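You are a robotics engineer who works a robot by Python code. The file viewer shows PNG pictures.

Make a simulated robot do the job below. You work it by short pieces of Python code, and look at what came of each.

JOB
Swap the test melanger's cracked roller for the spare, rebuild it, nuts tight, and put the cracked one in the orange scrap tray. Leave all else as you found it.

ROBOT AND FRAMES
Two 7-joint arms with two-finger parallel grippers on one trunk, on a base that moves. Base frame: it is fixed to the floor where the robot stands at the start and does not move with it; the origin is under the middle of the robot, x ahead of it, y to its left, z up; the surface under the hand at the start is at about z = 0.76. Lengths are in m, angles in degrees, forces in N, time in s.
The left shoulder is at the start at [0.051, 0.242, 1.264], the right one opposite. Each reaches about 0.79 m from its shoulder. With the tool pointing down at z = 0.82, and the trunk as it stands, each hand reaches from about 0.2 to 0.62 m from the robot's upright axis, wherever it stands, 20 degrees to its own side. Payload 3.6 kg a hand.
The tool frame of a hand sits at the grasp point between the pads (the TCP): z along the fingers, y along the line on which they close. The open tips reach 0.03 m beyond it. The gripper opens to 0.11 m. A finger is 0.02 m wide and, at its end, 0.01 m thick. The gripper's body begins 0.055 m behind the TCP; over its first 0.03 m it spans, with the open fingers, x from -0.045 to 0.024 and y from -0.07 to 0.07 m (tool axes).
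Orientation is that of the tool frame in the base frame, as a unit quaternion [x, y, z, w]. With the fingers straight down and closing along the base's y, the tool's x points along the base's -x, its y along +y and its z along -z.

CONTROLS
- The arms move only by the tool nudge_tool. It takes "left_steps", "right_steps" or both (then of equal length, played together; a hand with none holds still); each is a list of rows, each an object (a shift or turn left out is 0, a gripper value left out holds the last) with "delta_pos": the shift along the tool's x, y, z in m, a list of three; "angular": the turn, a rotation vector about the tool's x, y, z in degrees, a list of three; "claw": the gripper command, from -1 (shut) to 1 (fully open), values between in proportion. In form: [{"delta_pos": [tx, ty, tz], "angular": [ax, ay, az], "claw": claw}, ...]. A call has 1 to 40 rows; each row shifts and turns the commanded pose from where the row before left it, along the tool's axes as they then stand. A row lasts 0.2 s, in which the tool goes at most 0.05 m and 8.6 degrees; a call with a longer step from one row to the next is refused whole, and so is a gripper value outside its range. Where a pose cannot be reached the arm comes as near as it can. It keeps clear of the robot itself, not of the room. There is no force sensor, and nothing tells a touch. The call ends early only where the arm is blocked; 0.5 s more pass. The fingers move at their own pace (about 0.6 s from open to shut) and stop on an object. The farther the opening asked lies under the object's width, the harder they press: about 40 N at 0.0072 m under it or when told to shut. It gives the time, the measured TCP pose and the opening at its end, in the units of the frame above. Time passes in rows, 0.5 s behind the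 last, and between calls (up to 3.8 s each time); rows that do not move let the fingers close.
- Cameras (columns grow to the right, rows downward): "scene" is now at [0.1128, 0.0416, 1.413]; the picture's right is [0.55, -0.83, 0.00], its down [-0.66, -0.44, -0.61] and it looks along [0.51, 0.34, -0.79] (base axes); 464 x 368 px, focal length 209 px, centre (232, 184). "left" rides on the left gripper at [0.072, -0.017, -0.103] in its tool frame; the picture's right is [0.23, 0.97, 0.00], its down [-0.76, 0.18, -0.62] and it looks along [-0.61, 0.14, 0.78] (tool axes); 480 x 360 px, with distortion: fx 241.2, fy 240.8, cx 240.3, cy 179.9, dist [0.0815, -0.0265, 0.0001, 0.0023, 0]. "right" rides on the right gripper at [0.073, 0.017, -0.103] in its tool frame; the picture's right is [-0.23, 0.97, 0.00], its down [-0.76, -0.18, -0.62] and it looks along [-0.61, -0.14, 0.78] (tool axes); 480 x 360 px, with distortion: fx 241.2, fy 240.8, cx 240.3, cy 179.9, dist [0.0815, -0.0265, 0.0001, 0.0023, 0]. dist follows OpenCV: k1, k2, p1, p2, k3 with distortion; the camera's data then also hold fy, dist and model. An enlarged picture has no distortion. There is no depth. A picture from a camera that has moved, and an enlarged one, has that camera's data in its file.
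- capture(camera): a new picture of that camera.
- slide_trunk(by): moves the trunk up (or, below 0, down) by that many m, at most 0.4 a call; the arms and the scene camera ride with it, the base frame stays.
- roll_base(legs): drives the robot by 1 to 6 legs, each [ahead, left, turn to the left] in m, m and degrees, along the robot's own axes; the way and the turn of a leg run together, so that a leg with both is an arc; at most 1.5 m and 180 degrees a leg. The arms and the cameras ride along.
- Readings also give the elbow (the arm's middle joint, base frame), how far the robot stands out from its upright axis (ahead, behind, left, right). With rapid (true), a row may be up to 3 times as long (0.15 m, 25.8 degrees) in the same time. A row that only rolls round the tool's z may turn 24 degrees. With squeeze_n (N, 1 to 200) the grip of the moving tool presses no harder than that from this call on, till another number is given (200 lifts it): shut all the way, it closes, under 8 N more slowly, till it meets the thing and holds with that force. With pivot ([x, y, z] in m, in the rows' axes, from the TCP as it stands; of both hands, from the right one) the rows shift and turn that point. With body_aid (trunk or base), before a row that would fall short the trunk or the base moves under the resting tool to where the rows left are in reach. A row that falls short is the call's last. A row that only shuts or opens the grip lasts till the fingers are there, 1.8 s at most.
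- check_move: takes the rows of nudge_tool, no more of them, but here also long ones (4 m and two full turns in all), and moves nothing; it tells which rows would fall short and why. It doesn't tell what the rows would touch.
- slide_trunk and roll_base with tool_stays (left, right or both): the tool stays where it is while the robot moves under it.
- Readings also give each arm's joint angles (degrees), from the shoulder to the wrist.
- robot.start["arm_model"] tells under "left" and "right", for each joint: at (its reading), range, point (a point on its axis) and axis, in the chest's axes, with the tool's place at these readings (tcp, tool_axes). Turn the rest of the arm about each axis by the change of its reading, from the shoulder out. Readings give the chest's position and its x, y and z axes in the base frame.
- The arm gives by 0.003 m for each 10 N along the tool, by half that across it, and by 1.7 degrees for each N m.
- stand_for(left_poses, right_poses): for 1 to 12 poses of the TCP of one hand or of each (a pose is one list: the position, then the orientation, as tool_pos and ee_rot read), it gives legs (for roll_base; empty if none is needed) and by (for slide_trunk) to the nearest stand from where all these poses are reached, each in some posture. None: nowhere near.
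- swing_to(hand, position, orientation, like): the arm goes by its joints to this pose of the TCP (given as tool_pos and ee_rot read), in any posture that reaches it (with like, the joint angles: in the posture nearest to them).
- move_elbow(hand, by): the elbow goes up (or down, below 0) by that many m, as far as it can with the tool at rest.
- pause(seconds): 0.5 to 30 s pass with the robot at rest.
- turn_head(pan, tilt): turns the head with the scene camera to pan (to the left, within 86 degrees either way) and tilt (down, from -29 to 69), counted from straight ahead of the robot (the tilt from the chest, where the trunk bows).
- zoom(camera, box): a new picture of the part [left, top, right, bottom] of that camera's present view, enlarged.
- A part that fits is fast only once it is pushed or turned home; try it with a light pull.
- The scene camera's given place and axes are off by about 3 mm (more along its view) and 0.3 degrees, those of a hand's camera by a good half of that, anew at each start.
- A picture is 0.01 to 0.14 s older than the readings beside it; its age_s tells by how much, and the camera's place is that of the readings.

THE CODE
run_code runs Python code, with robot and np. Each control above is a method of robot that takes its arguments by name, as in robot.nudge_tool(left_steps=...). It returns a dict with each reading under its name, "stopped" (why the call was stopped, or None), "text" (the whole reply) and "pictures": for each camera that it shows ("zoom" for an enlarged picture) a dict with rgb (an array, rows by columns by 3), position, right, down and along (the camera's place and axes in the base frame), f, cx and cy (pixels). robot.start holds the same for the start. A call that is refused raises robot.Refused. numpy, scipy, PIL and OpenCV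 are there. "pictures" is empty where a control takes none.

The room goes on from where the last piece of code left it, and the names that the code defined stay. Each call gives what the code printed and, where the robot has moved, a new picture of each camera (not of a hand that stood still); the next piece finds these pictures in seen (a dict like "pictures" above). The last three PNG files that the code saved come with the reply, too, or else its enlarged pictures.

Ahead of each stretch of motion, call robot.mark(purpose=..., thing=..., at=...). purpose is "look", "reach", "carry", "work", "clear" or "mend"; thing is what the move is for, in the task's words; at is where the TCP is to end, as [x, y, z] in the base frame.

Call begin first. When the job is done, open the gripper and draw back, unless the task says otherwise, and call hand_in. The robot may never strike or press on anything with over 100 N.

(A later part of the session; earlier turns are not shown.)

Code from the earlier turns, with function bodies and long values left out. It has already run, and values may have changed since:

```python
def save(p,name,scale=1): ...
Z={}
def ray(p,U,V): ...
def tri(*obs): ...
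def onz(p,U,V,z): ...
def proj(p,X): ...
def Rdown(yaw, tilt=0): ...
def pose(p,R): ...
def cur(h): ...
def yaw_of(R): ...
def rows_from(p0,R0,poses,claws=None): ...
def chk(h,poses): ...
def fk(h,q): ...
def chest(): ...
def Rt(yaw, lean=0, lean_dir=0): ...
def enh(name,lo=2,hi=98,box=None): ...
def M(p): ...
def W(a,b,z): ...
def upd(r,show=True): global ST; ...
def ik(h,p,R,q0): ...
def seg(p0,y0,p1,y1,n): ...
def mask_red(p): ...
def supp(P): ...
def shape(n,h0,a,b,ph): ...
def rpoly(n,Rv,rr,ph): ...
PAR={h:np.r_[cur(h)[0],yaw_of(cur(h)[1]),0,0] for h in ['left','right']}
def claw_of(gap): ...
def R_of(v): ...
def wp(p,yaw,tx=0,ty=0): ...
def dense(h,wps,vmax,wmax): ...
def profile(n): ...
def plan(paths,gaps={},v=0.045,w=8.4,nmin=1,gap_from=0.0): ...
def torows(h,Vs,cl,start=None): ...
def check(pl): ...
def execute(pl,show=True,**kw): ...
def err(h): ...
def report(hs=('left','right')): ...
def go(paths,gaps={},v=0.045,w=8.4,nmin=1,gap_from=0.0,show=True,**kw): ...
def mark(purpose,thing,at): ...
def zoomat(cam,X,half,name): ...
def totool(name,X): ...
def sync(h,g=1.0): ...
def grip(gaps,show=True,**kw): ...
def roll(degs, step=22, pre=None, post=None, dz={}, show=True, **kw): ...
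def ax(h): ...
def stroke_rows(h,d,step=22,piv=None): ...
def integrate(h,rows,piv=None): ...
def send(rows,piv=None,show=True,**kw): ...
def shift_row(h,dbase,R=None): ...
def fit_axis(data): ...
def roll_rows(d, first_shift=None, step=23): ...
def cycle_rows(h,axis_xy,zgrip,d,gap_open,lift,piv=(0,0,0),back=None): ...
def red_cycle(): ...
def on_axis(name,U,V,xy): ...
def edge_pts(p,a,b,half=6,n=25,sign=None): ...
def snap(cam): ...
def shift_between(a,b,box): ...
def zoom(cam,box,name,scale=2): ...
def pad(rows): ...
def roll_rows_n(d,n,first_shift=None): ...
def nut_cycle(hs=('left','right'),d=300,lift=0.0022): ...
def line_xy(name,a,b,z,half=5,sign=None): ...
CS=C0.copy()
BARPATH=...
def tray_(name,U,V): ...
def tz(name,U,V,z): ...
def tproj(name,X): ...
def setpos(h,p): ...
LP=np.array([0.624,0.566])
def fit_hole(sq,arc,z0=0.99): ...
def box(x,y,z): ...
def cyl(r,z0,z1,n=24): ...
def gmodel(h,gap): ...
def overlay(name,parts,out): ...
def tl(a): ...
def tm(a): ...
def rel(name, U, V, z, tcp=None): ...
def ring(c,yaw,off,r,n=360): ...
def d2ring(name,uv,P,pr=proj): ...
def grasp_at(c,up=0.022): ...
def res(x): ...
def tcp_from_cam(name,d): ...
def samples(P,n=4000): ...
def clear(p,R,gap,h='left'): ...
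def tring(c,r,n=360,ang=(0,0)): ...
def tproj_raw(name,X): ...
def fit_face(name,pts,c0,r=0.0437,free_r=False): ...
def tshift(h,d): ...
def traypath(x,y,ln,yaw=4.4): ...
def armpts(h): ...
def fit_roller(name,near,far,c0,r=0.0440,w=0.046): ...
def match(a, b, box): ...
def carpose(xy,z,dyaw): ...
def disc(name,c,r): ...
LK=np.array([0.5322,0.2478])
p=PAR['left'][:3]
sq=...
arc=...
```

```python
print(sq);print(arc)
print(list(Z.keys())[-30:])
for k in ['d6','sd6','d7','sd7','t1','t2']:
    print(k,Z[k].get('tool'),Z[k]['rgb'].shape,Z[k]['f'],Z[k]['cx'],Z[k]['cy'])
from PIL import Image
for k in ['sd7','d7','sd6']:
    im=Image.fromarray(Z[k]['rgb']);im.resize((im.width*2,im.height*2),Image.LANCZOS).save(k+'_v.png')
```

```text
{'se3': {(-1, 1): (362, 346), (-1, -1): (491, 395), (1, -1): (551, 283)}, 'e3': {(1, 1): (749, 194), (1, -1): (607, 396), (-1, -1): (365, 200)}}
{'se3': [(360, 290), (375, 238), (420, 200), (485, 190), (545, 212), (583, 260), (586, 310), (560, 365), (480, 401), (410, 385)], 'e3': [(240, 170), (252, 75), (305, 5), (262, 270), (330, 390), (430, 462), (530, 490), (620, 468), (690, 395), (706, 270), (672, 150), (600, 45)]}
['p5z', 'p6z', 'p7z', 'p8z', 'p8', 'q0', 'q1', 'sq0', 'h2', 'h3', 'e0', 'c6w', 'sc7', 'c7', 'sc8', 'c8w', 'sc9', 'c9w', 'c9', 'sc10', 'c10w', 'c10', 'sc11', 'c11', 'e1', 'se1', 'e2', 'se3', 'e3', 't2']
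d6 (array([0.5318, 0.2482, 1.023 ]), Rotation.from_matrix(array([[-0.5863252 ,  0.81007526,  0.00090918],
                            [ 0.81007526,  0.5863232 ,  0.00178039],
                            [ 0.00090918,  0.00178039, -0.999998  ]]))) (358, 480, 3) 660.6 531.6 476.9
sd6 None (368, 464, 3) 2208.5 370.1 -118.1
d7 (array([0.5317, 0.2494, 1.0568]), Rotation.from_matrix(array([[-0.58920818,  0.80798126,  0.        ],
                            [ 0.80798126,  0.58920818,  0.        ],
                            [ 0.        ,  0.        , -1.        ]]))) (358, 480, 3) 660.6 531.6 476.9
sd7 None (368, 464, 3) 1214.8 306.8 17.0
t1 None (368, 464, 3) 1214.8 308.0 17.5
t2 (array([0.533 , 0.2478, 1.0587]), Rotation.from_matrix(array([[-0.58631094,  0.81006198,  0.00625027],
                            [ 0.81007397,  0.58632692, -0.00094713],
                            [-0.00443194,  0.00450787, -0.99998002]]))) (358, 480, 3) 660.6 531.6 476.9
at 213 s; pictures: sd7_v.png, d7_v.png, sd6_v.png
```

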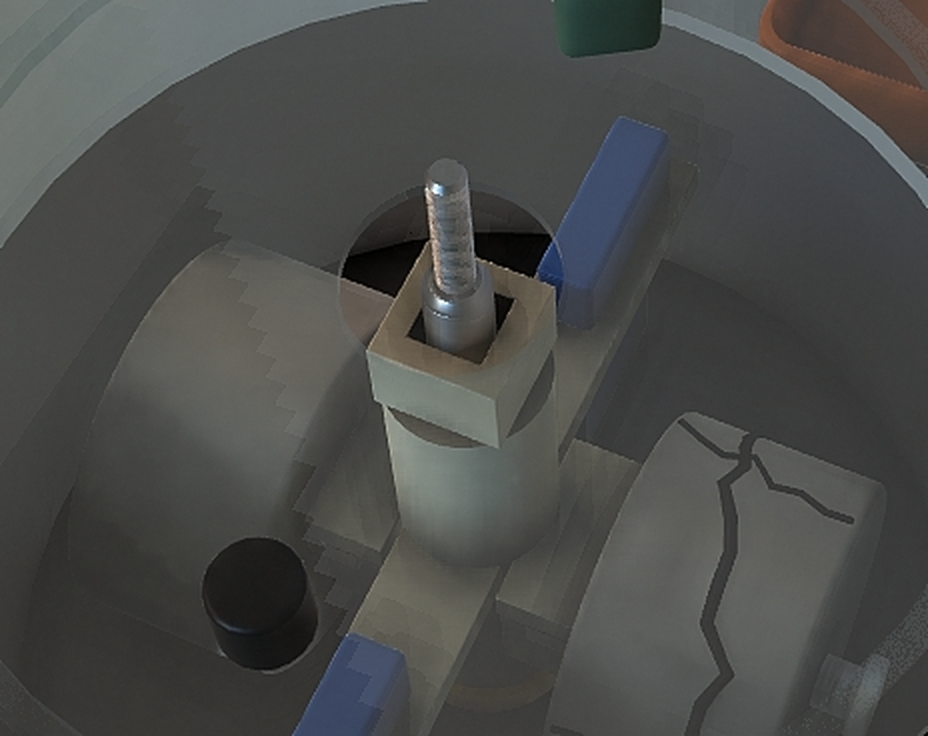

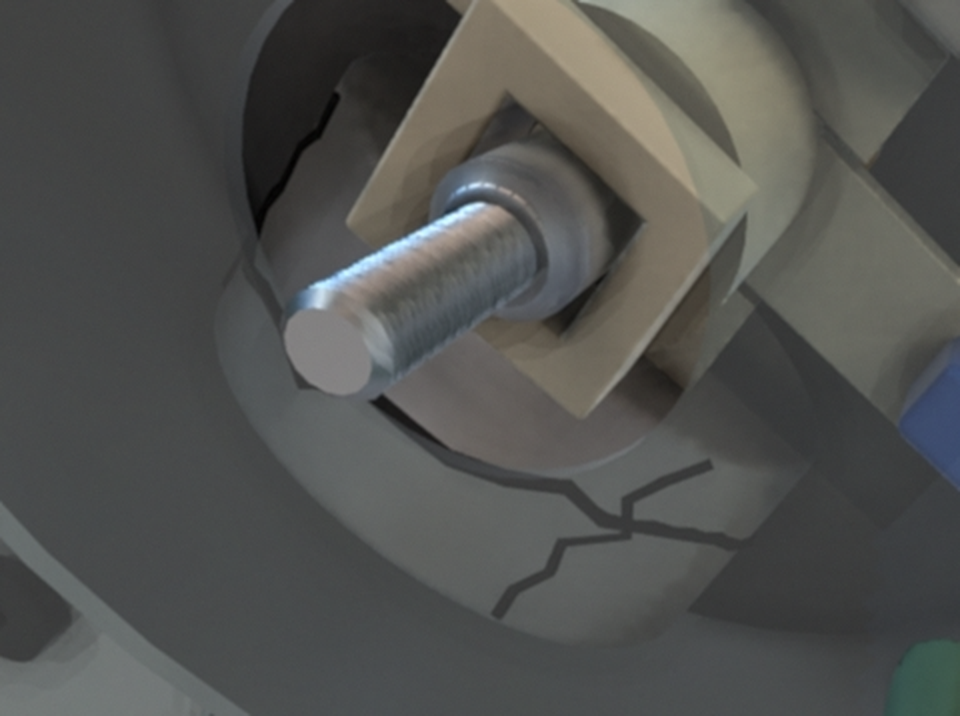

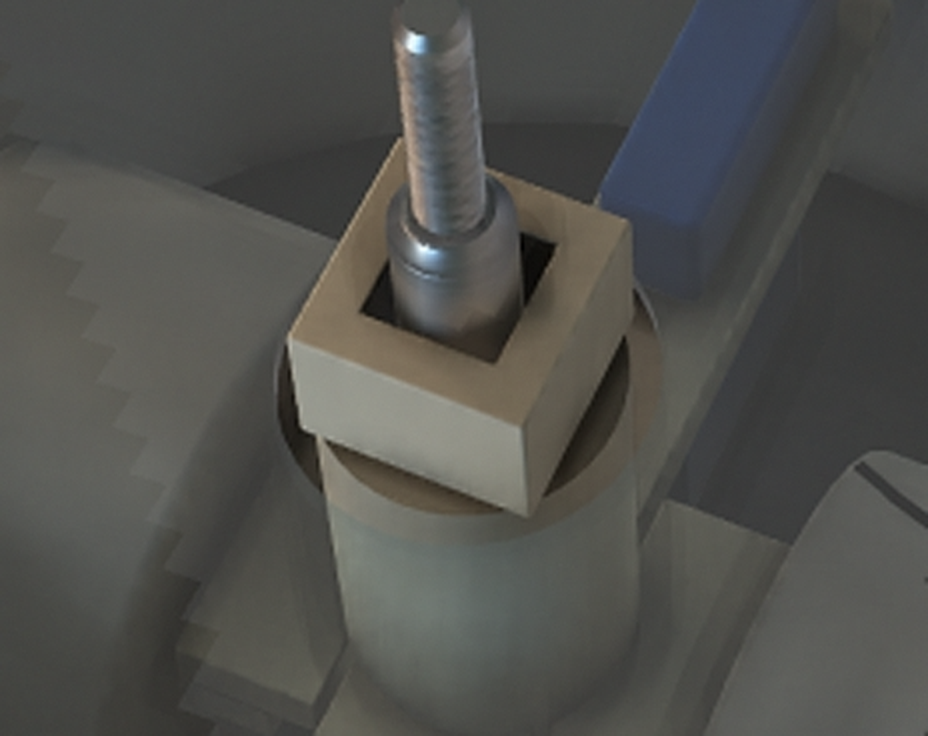

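```python
mark('carry','lid',[0.533,0.2515,1.0])
go({'left':[wp((0.5327,0.2513,1.0505),-55.1)]},v=0.01)
zoomat('scene',[*CS,1.01],22,'se4')
zoom('left',[40,0,220,135],'e4')
```

```text
t 214.0 left pos [0.5331 0.2507 1.0519] cmd [  0.5327   0.2513   1.0505 -55.1      0.       0.    ] err mm [ 0.4 -0.6  1.4] deg [0.1 0.1 0.1] gap 0.0172 q [68.9, 52.1, -64.4, 127.0, 126.4, -129.0, 67.5]
at 214 s; pictures: scene, left, se4.png, e4.png
```

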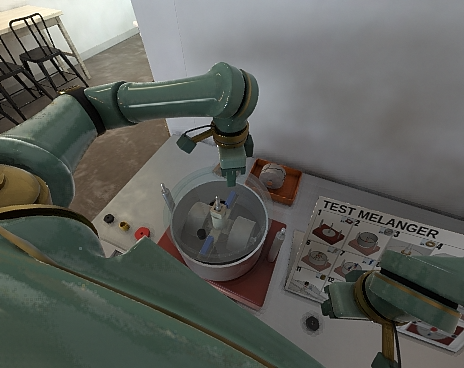

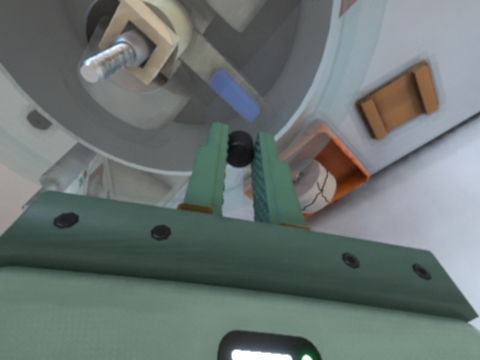

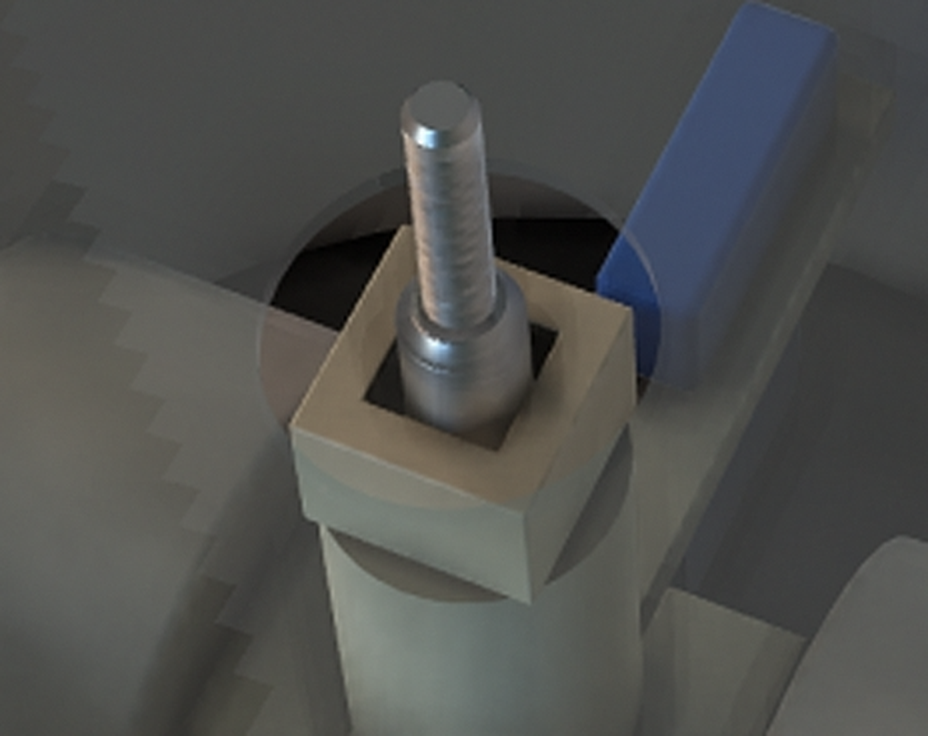

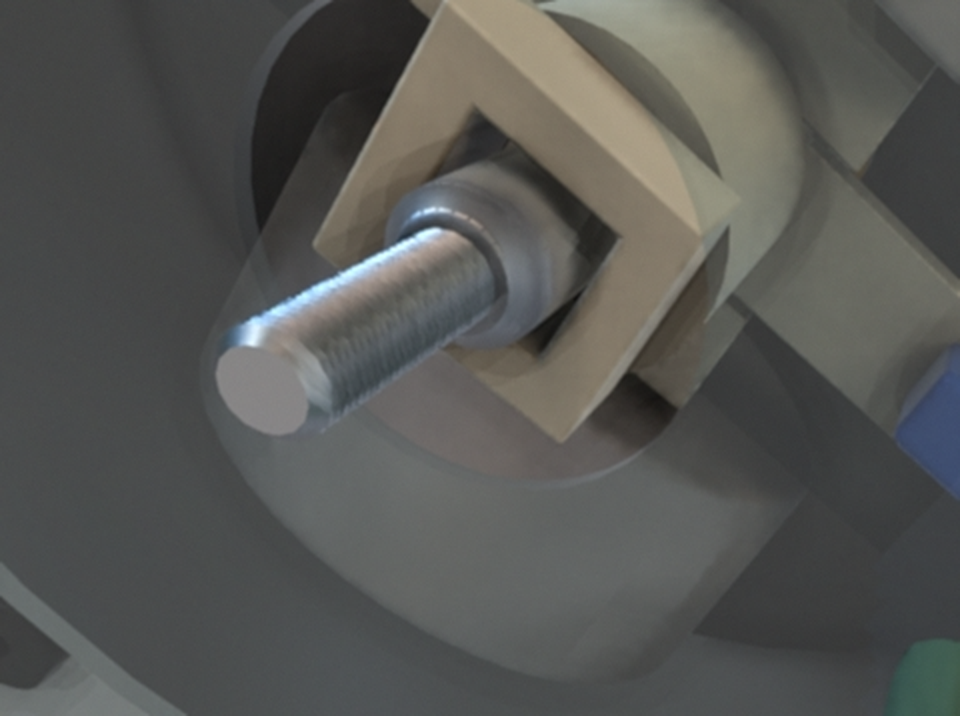

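```python
sq={'se4':{(-1,1):(291,428),(-1,-1):(526,513),(1,-1):(631,309)},'e4':{(1,1):(701,237),(1,-1):(562,442),(-1,-1):(313,244)}}
arc={'se4':[(257,345),(280,250),(350,185),(470,157),(570,182),(640,248),(663,330),(638,412),(560,485),(450,506),(350,480),(285,422)],'e4':arc['e3']}
fit_hole(sq,arc,1.011)
```

```text
se4 square centre [0.4621 0.2453]
e4 square centre [0.4591 0.2419]
hole - square [ 0.0001 -0.0001  1.013   0.0217] 0.29
at 214 s; pictures: none, as the robot has not moved
```

```python
go({'left':[wp((0.5327,0.2513,1.018),-55.1)]},v=0.009)
zoomat('scene',[*CS,0.99],22,'se5')
zoomat('scene',[*CS,0.96],75,'se5w')
```

```text
t 215.3 left pos [0.5324 0.2528 1.017 ] cmd [  0.5327   0.2513   1.018  -55.1      0.       0.    ] err mm [-0.3  1.5 -1. ] deg [0.1 0.1 0.1] gap 0.0172 q [62.6, 51.8, -63.8, 126.2, 118.6, -126.0, 63.7]
at 215 s; pictures: scene, left, se5.png, se5w.png
```

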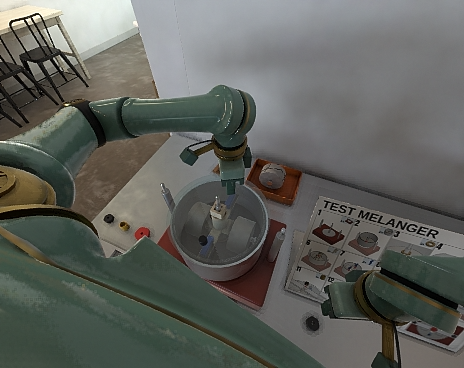

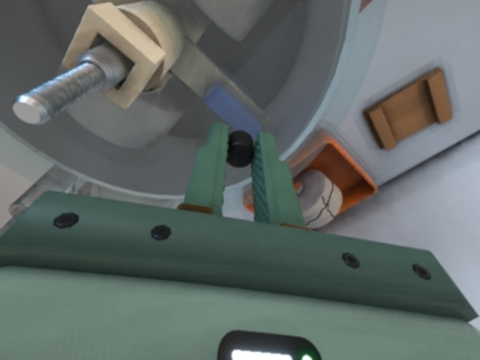

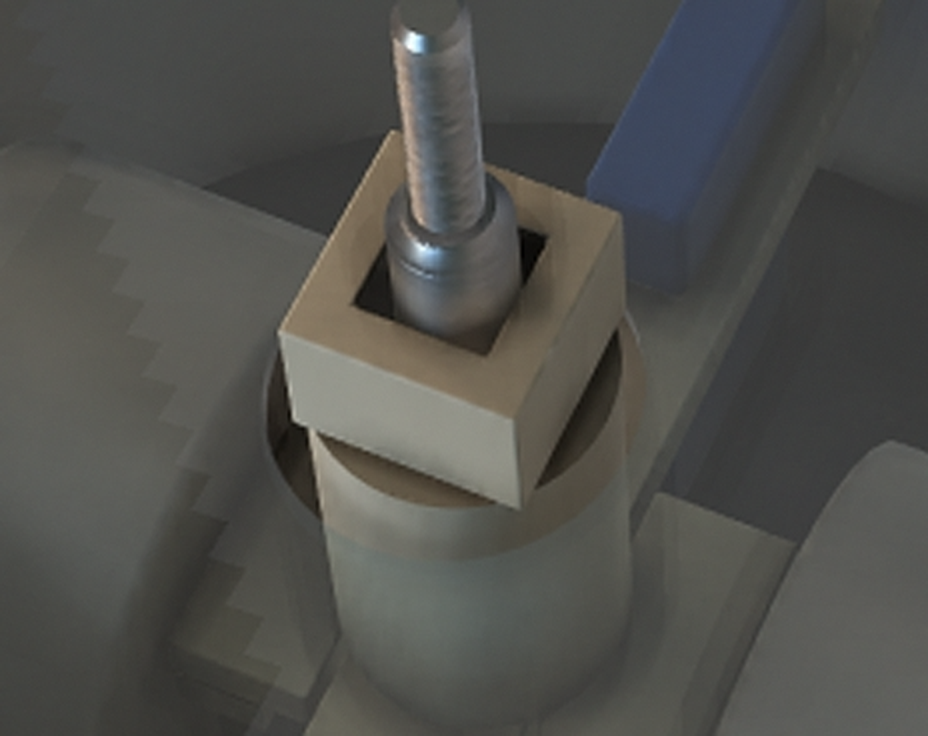

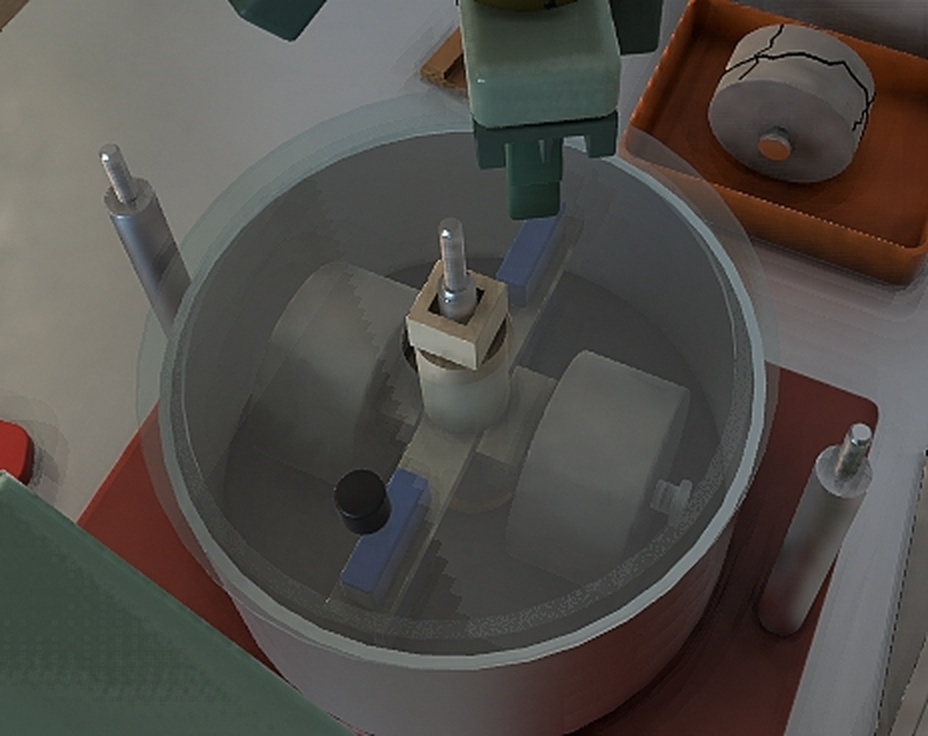

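```python
for k in ['sd0','sd3','sd4','sd5']:
    if k in Z: print(k,Z[k]['f'],Z[k]['cx'],Z[k]['cy'])
def show(k):
    im=Image.fromarray(Z[k]['rgb']);im.resize((im.width*2,im.height*2),Image.LANCZOS).save(k+'_v.png')
show('sd3');show('sd0')
print(Z['se5w']['f'],Z['se5w']['cx'],Z['se5w']['cy'])
```

```text
sd0 809.6 280.7 57.2
sd3 693.7 273.7 75.2
sd4 693.7 274.1 74.9
sd5 2208.5 370.1 -119.2
647.7 270.7 76.1
at 215 s; pictures: sd3_v.png, sd0_v.png
```

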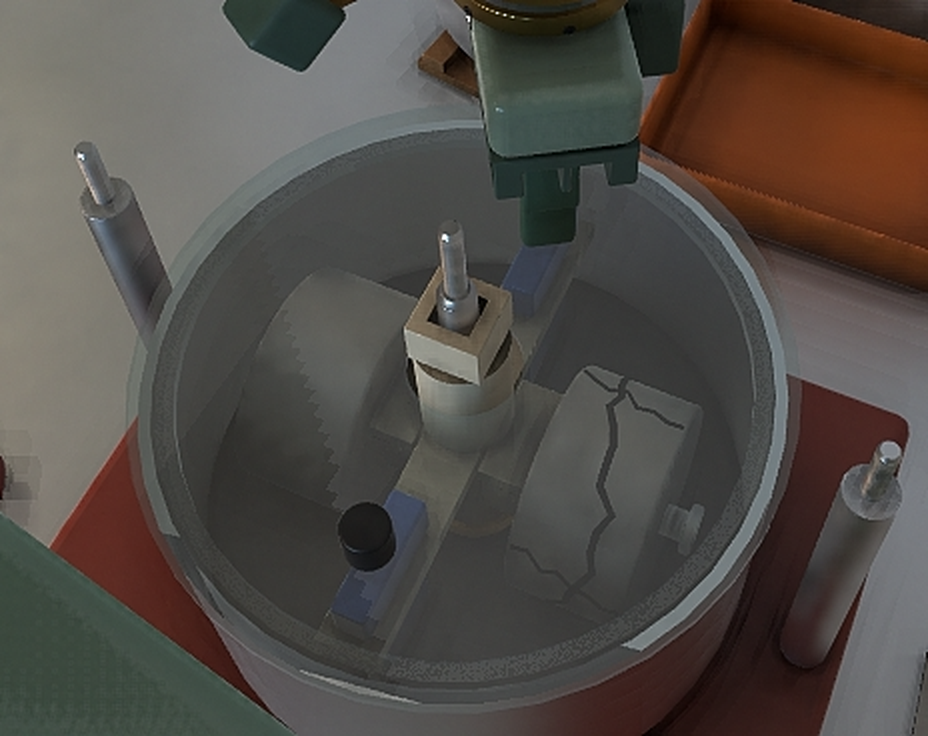

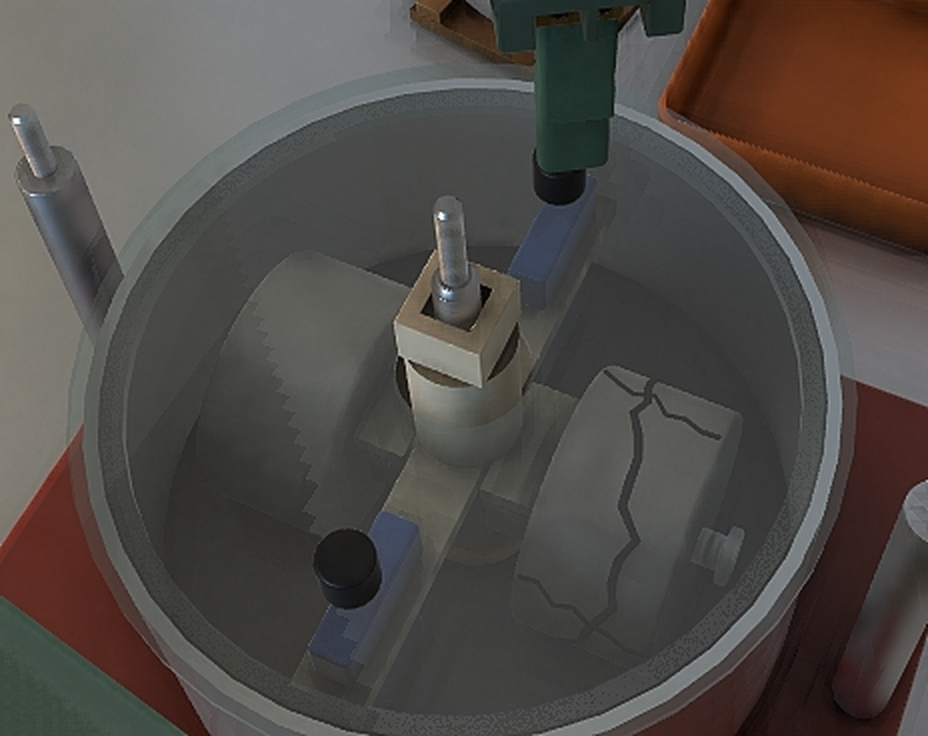

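```python
go({'left':[wp((0.5325,0.2498,1.010),-55.1),wp((0.5325,0.2498,1.0005),-55.1)]},v=0.006)
zoomat('scene',[*CS,0.97],70,'se6')
print(Z['se6']['cx'],Z['se6']['cy'])
```

```text
t 216.5 left pos [0.5316 0.2496 1.0017] cmd [  0.5325   0.2498   1.0005 -55.1      0.       0.    ] err mm [-0.9 -0.2  1.2] deg [ 0.2  0.3 -0.1] gap 0.0172 q [58.5, 50.5, -62.4, 125.0, 115.5, -126.2, 62.6]
273.4 74.6
at 217 s; pictures: scene, left, se6.png
```

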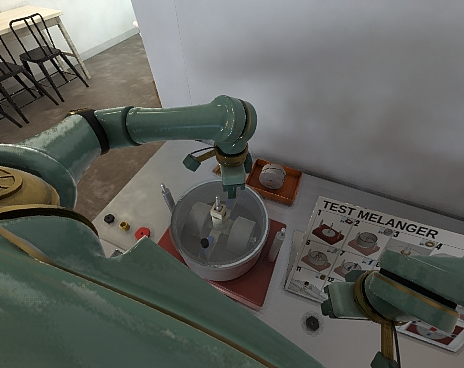

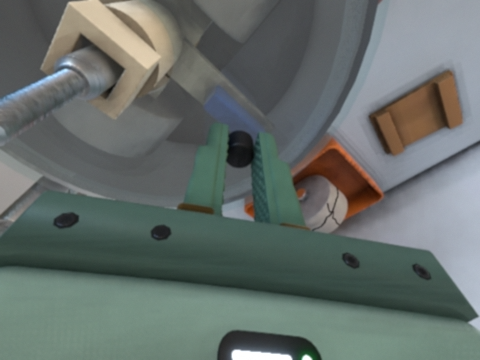

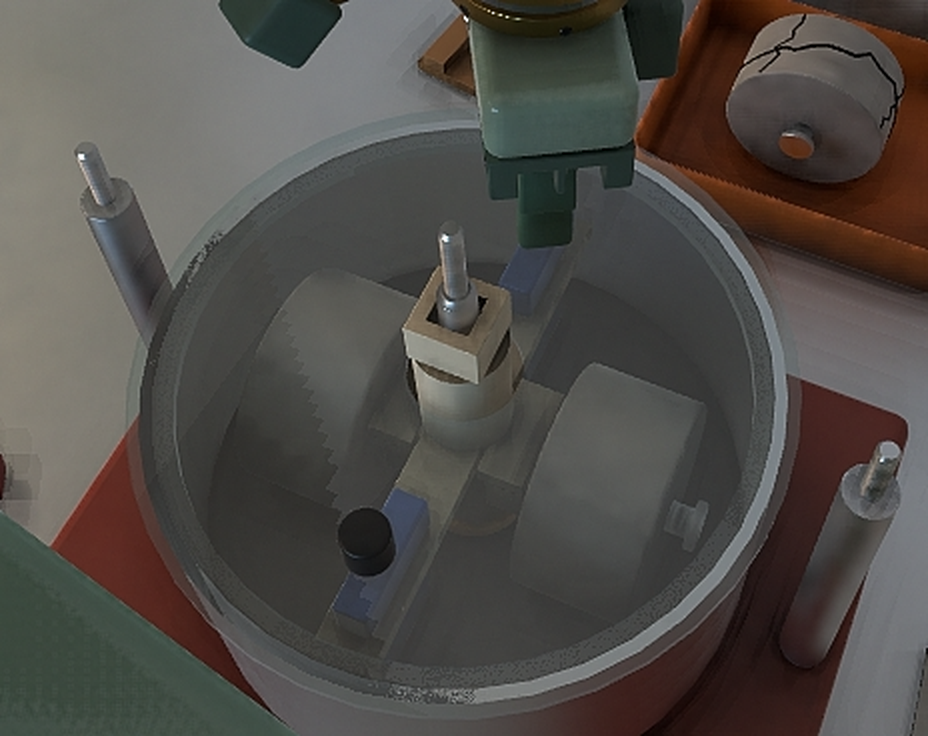

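```python
print(BARPATH)
path=[wp((0.5325,0.2498,1.05),-55.1),wp((0.51,0.35,1.085),-62),wp((0.455,0.50,1.08),-72),wp((0.35,0.565,1.02),-82),wp((0.29,0.54,0.92),-85.6),wp((0.2824,0.5218,0.845),-85.6)]
print(check(plan({'left':path},{'left':0.062},0.045,8.4,1,0.3)))
```

```text
[array([  0.4594,   0.2432,   1.108 , -85.6   ,   0.    ,   0.    ]), array([  0.468,   0.31 ,   1.118, -85.6  ,   0.   ,   0.   ]), array([  0.455,   0.52 ,   1.1  , -85.6  ,   0.   ,   0.   ]), array([  0.35 ,   0.578,   1.075, -85.6  ,   0.   ,   0.   ]), array([  0.287,   0.572,   0.96 , -85.6  ,   0.   ,   0.   ]), array([  0.28 ,   0.528,   0.86 , -85.6  ,   0.   ,   0.   ]), array([  0.28 ,   0.52 ,   0.803, -85.6  ,   0.   ,   0.   ])]
every row is in reach
at 217 s; pictures: scene
```

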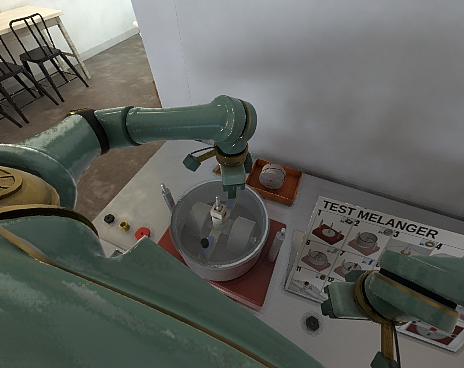

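```python
mark('clear','lid',[0.5325,0.2498,1.05])
grip({'left':0.045})
mark('reach','bar',[0.2824,0.5218,0.79])
go({'left':path},{'left':0.062},v=0.045,gap_from=0.3)
zoomat('scene',[*CS,0.97],70,'se7')
zoom('left',[140,60,340,210],'f1')
```

```text
t 217.1 left pos [0.5315 0.2501 1.0003] cmd [  0.5325   0.2498   1.0005 -55.1      0.       0.    ] err mm [-1.   0.3 -0.2] deg [ 0.4 -0.1  0.1] gap 0.0448 q [58.4, 50.4, -62.6, 125.3, 114.9, -126.2, 63.0]
t 221.0 left pos [0.2785 0.5243 0.8434] cmd [  0.2824   0.5218   0.845  -85.6      0.       0.    ] err mm [-3.9  2.5 -1.6] deg [ 0.1 -0.2  0.2] gap 0.0618 q [76.3, 111.9, -138.4, 127.2, 53.0, -43.6, -31.2]
at 221 s; pictures: scene, left, se7.png, f1.png
```

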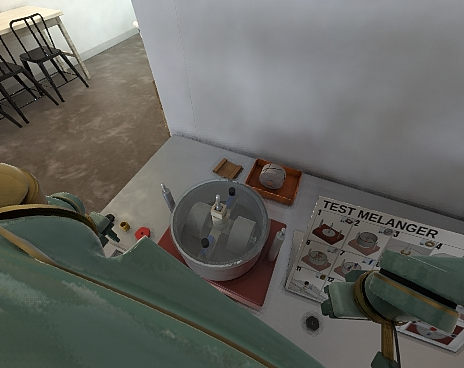

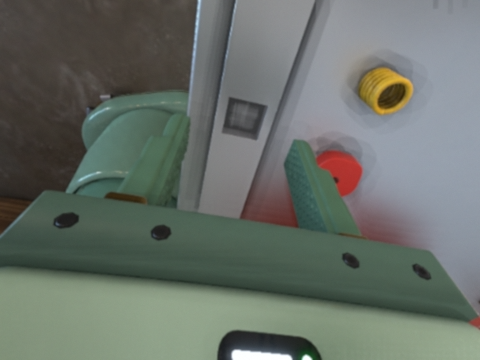

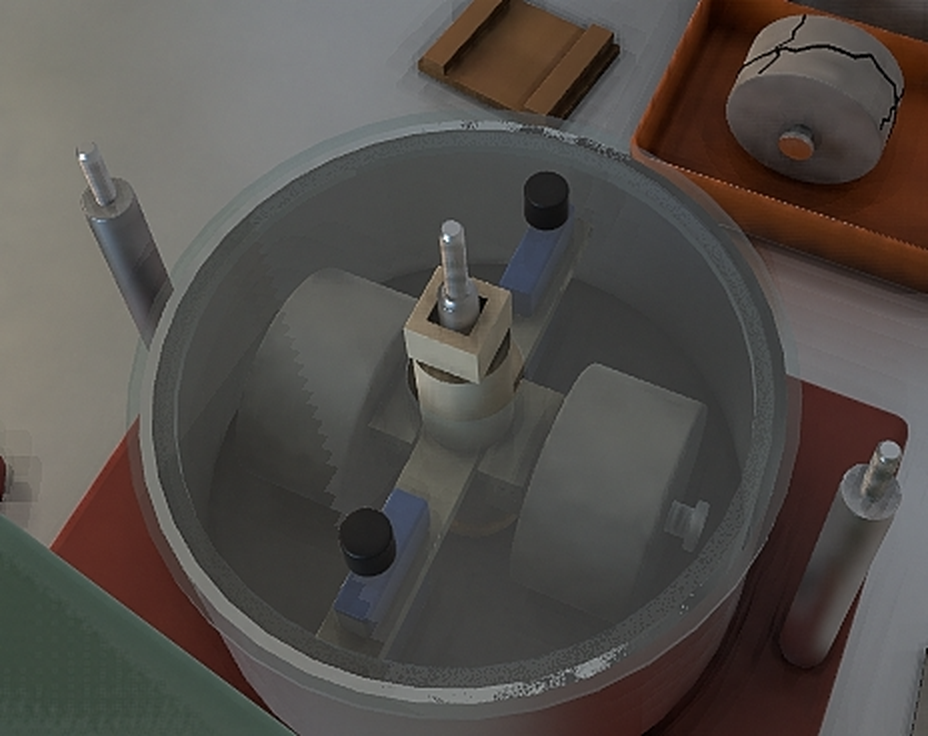

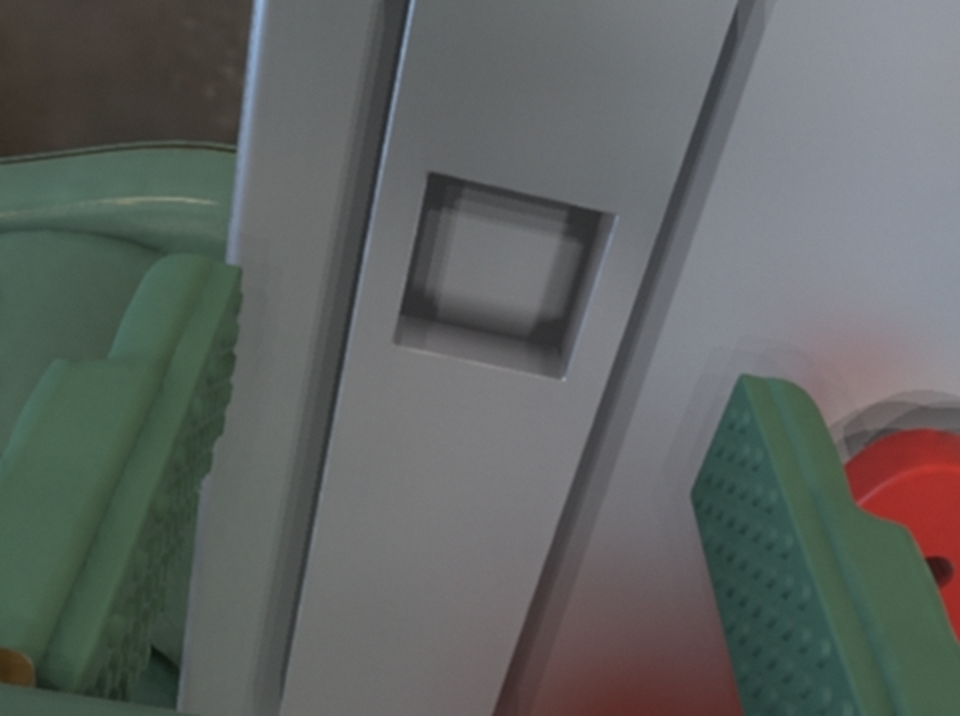

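```python
def sqfit(name,px,side=0.030):
    def f(z):
        P=np.array([tz(name,u,v,z) for u,v in px]);return np.mean([np.linalg.norm(P[i]-P[i-1]) for i in range(4)]),P
    zs=np.arange(0.0,0.12,0.0005);i=np.argmin([abs(f(z)[0]-side) for z in zs]);P=f(zs[i])[1]
    e=(P[0]-P[3]+P[1]-P[2]);e2=(P[1]-P[0]+P[2]-P[3])
    print(name,'z',zs[i].round(4),'centre(tool)',P.mean(0).round(4),'ang',np.degrees(np.arctan2(e[1],e[0])).round(1),np.degrees(np.arctan2(e2[1],e2[0])).round(1)-90)
    return P.mean(0)
c1=sqfit('f1',[(429,172),(618,214),(566,380),(394,344)])
c5=sqfit('b5',[(385,212),(634,264),(565,459),(343,419)])
p,R=cur('left');print(p+R.apply(c1), Z['b5']['tool'][0]+Z['b5']['tool'][1].apply(c5))
show('b5');show('b3');show('sb3')
```

```text
f1 z 0.075 centre(tool) [-0.0045  0.0047  0.075 ] ang -0.1 -0.20000000000000284
b5 z 0.0205 centre(tool) [-0.0012  0.0006  0.0205] ang 0.2 -0.4000000000000057
[0.28383592 0.52030998 0.76841525] [0.28357141 0.52012631 0.76990269]
at 221 s; pictures: b5_v.png, b3_v.png, sb3_v.png
```

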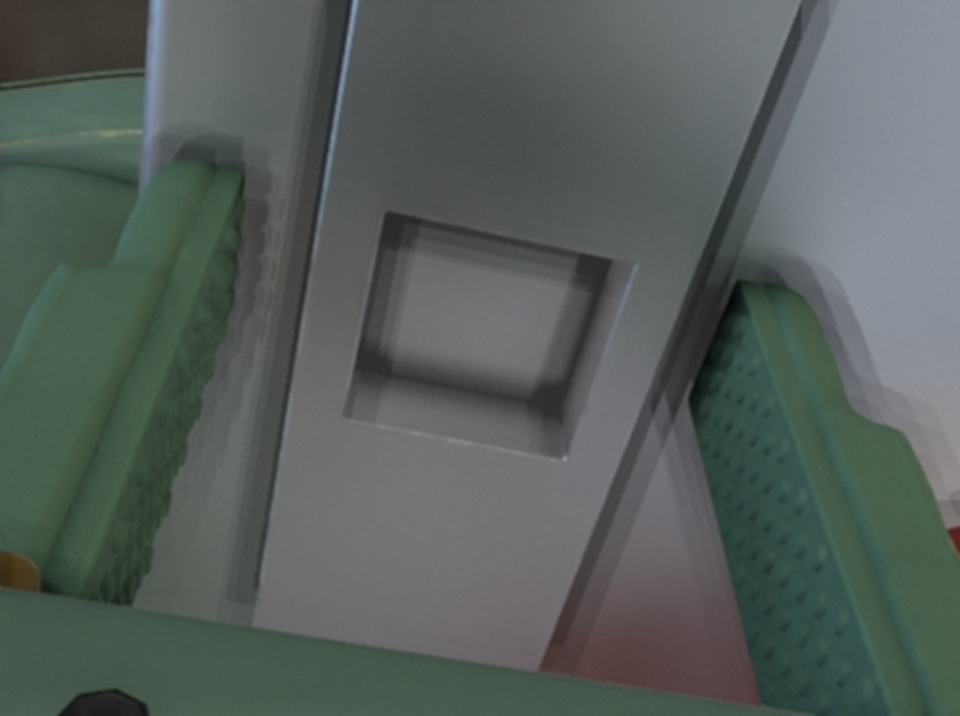

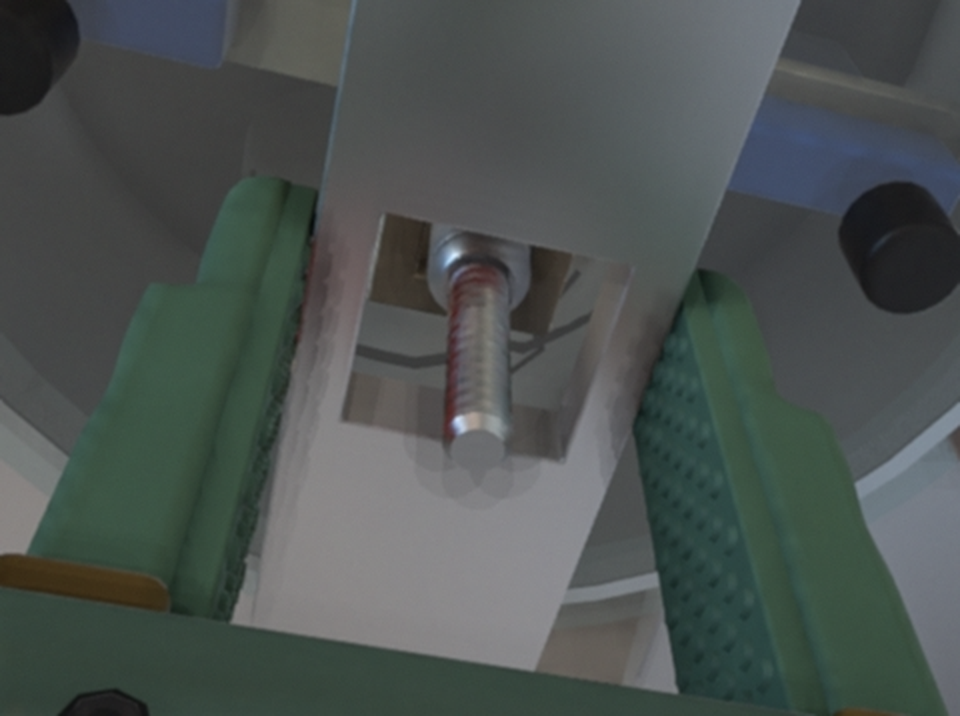

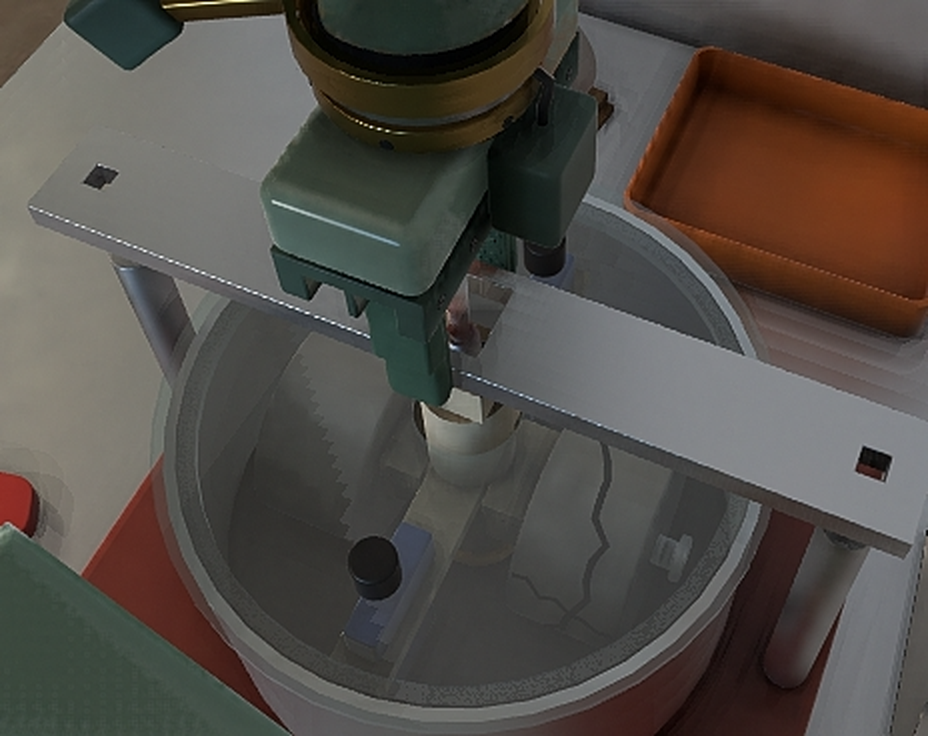

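```python
t=tshift('left',[-0.0033,0.0041,0.0525]);t0=t.copy();t0[2]+=0.02
go({'left':[t0,t]},v=0.02)
zoom('left',[140,80,340,230],'f2')
print(match('b5','f2',[330,190,660,480]))
```

```text
t 222.2 left pos [0.2855 0.5194 0.7919] cmd [  0.2867   0.5188   0.7925 -85.6      0.       0.    ] err mm [-1.2  0.6 -0.6] deg [ 0.1 -0.2  0.2] gap 0.0618 q [74.8, 95.2, -147.9, 118.1, 33.9, -33.4, -8.0]
(array([-10.4, -11.2], dtype=float32), 0.99)
at 222 s; pictures: scene, left, f2.png
```

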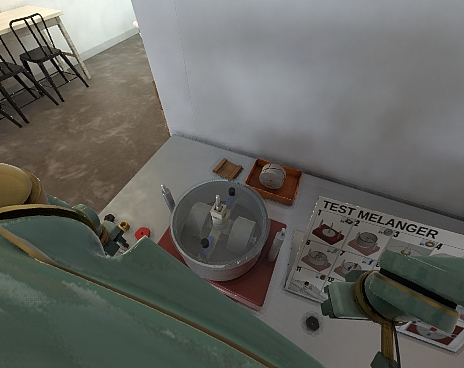

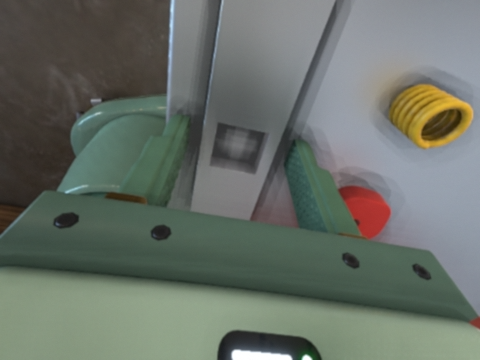

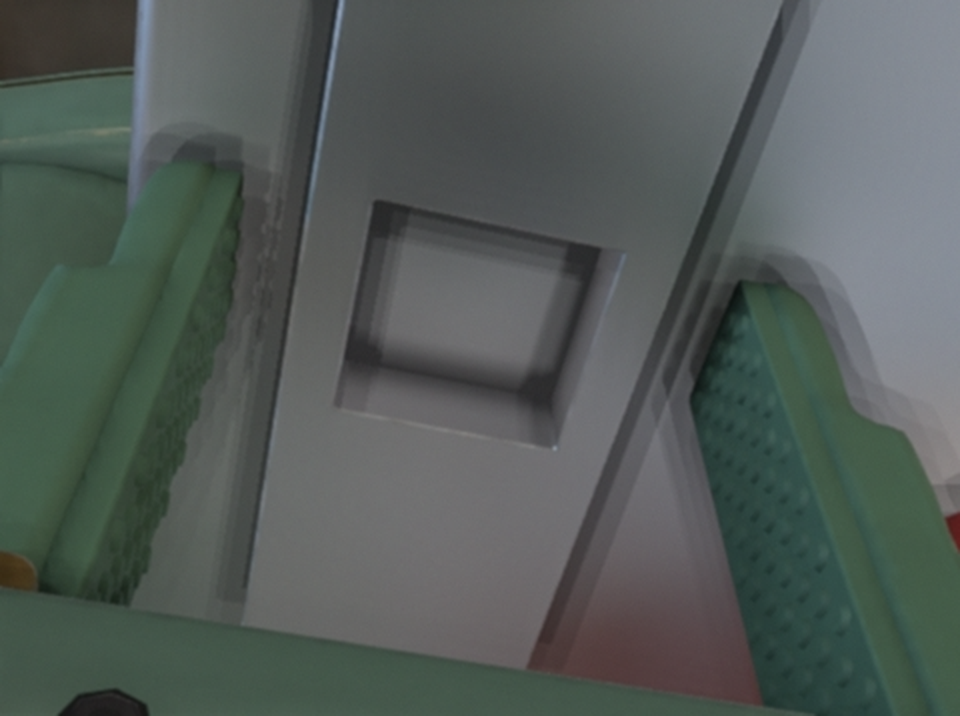

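```python
grip({'left':0.0})
zoom('left',[140,80,340,230],'f3')
print(match('b5','f3',[330,190,660,480]))
```

```text
t 223.2 left pos [0.2855 0.5195 0.7924] cmd [  0.2867   0.5188   0.7925 -85.6      0.       0.    ] err mm [-1.2  0.7 -0.1] deg [-0.   0.2 -0.3] gap 0.0435 q [74.3, 95.2, -147.1, 118.1, 35.5, -33.4, -9.9]
(array([ -1.8, -11.5], dtype=float32), 0.88)
at 223 s; pictures: scene, left, f3.png
```

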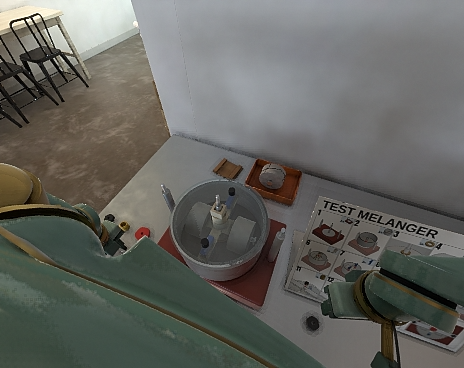

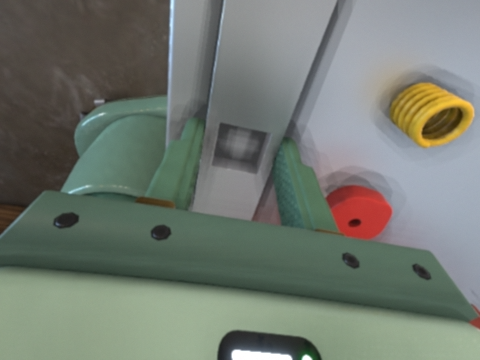

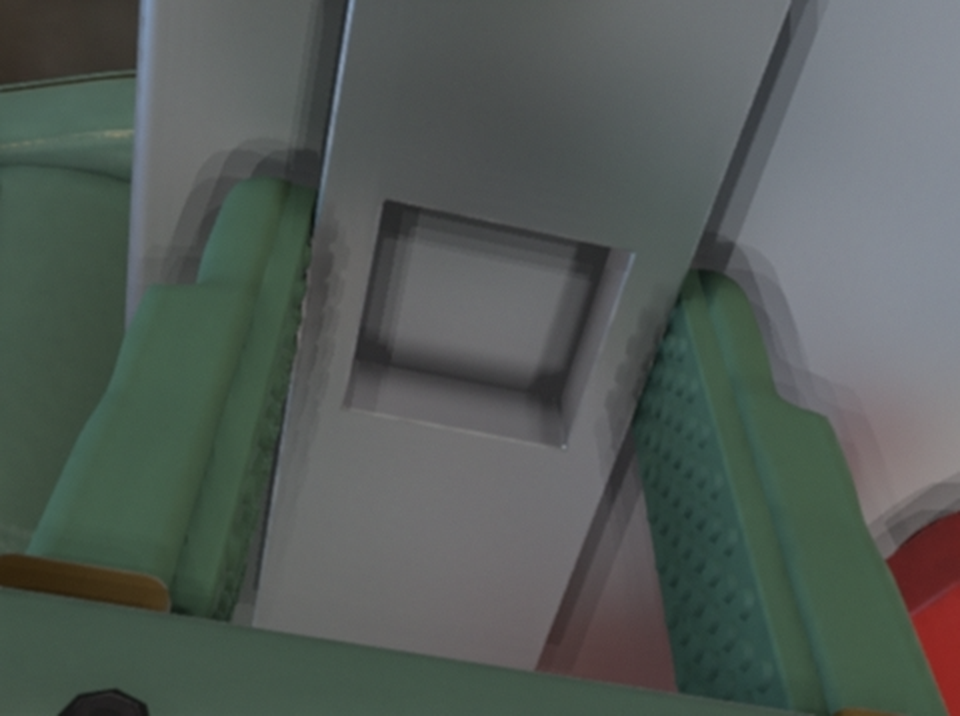

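```python
mark('carry','bar',[0.459,0.244,1.0225])
path=[wp((0.285,0.52,0.83),-85.6)]+[BARPATH[i] for i in (5,4,3,2,1)]+[wp((0.4594,0.2432,1.108),-85.6),wp((0.4594,0.2432,1.096),-85.6)]
go({'left':path},v=0.04)
zoom('left',[140,80,340,230],'f4')
zoomat('scene',[*CS,1.0],75,'sf4')
```

```text
t 227.7 left pos [0.4582 0.243  1.0959] cmd [  0.4594   0.2432   1.096  -85.6      0.       0.    ] err mm [-1.2 -0.2 -0.1] deg [-0.2  0.2 -0.1] gap 0.0435 q [-34.7, 138.7, 39.1, 142.2, 123.1, -65.1, 17.4]
at 228 s; pictures: scene, left, f4.png, sf4.png
```

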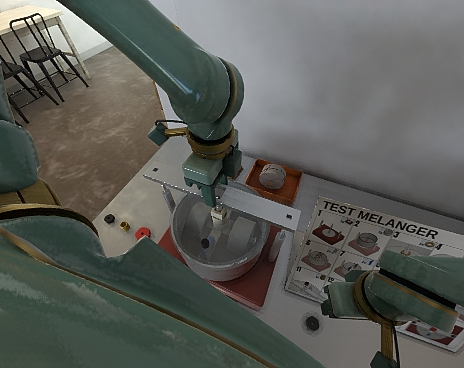

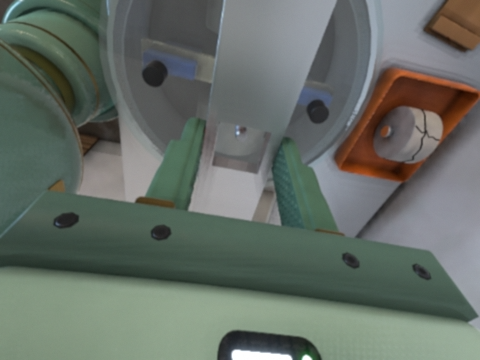

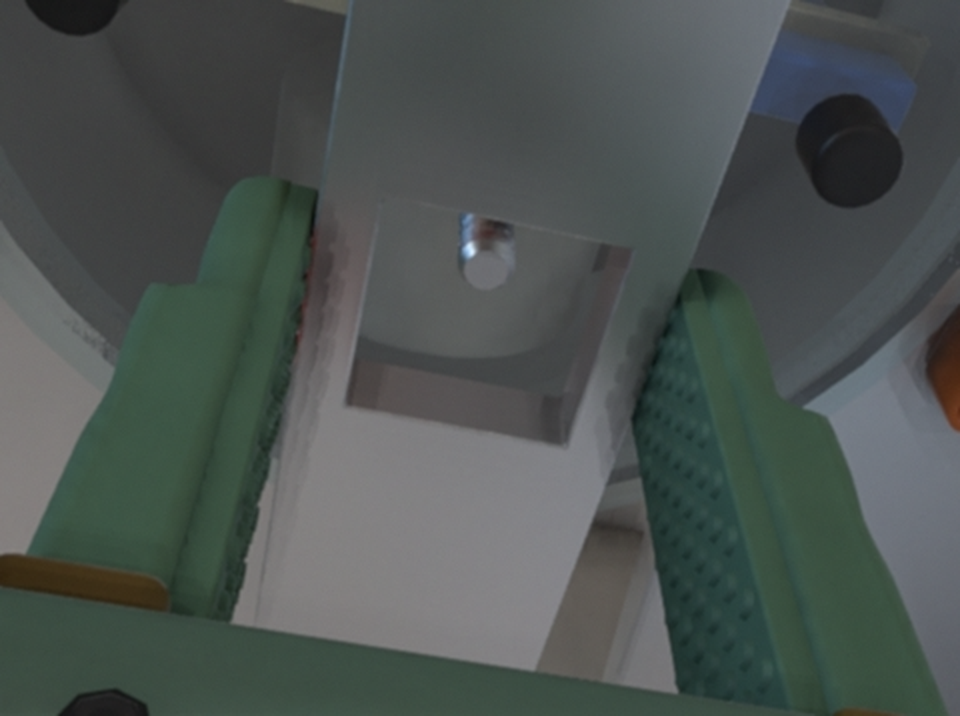

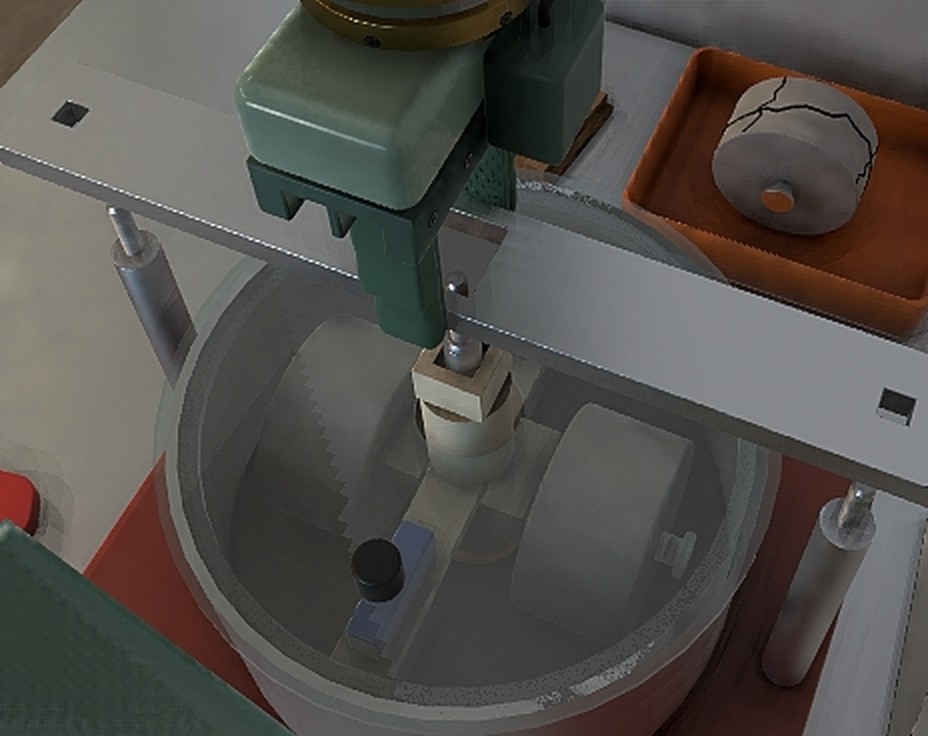

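```python
go({'left':[wp((0.4598,0.2455,1.058),-85.6)]},v=0.015)
zoom('left',[140,80,340,230],'f5')
zoomat('scene',[*CS,1.0],75,'sf5')
for b in ([60,150,140,205],[840,435,910,495]): print(match('sb3','sf5',b))
print(Z['sb3']['cx'],Z['sb3']['cy'],Z['sf5']['cx'],Z['sf5']['cy'])
```

```text
t 228.8 left pos [0.4579 0.2476 1.0562] cmd [  0.4598   0.2455   1.058  -85.6      0.       0.    ] err mm [-1.9  2.1 -1.8] deg [-0.1  0.1 -0.1] gap 0.0435 q [-43.2, 137.5, 38.7, 142.5, 111.9, -64.4, 22.6]
(array([-9.4, -0.3], dtype=float32), 0.95)
(array([-16. ,  -5.2], dtype=float32), 0.97)
273.1 102.2 272.5 101.4
at 229 s; pictures: scene, left, f5.png, sf5.png
```

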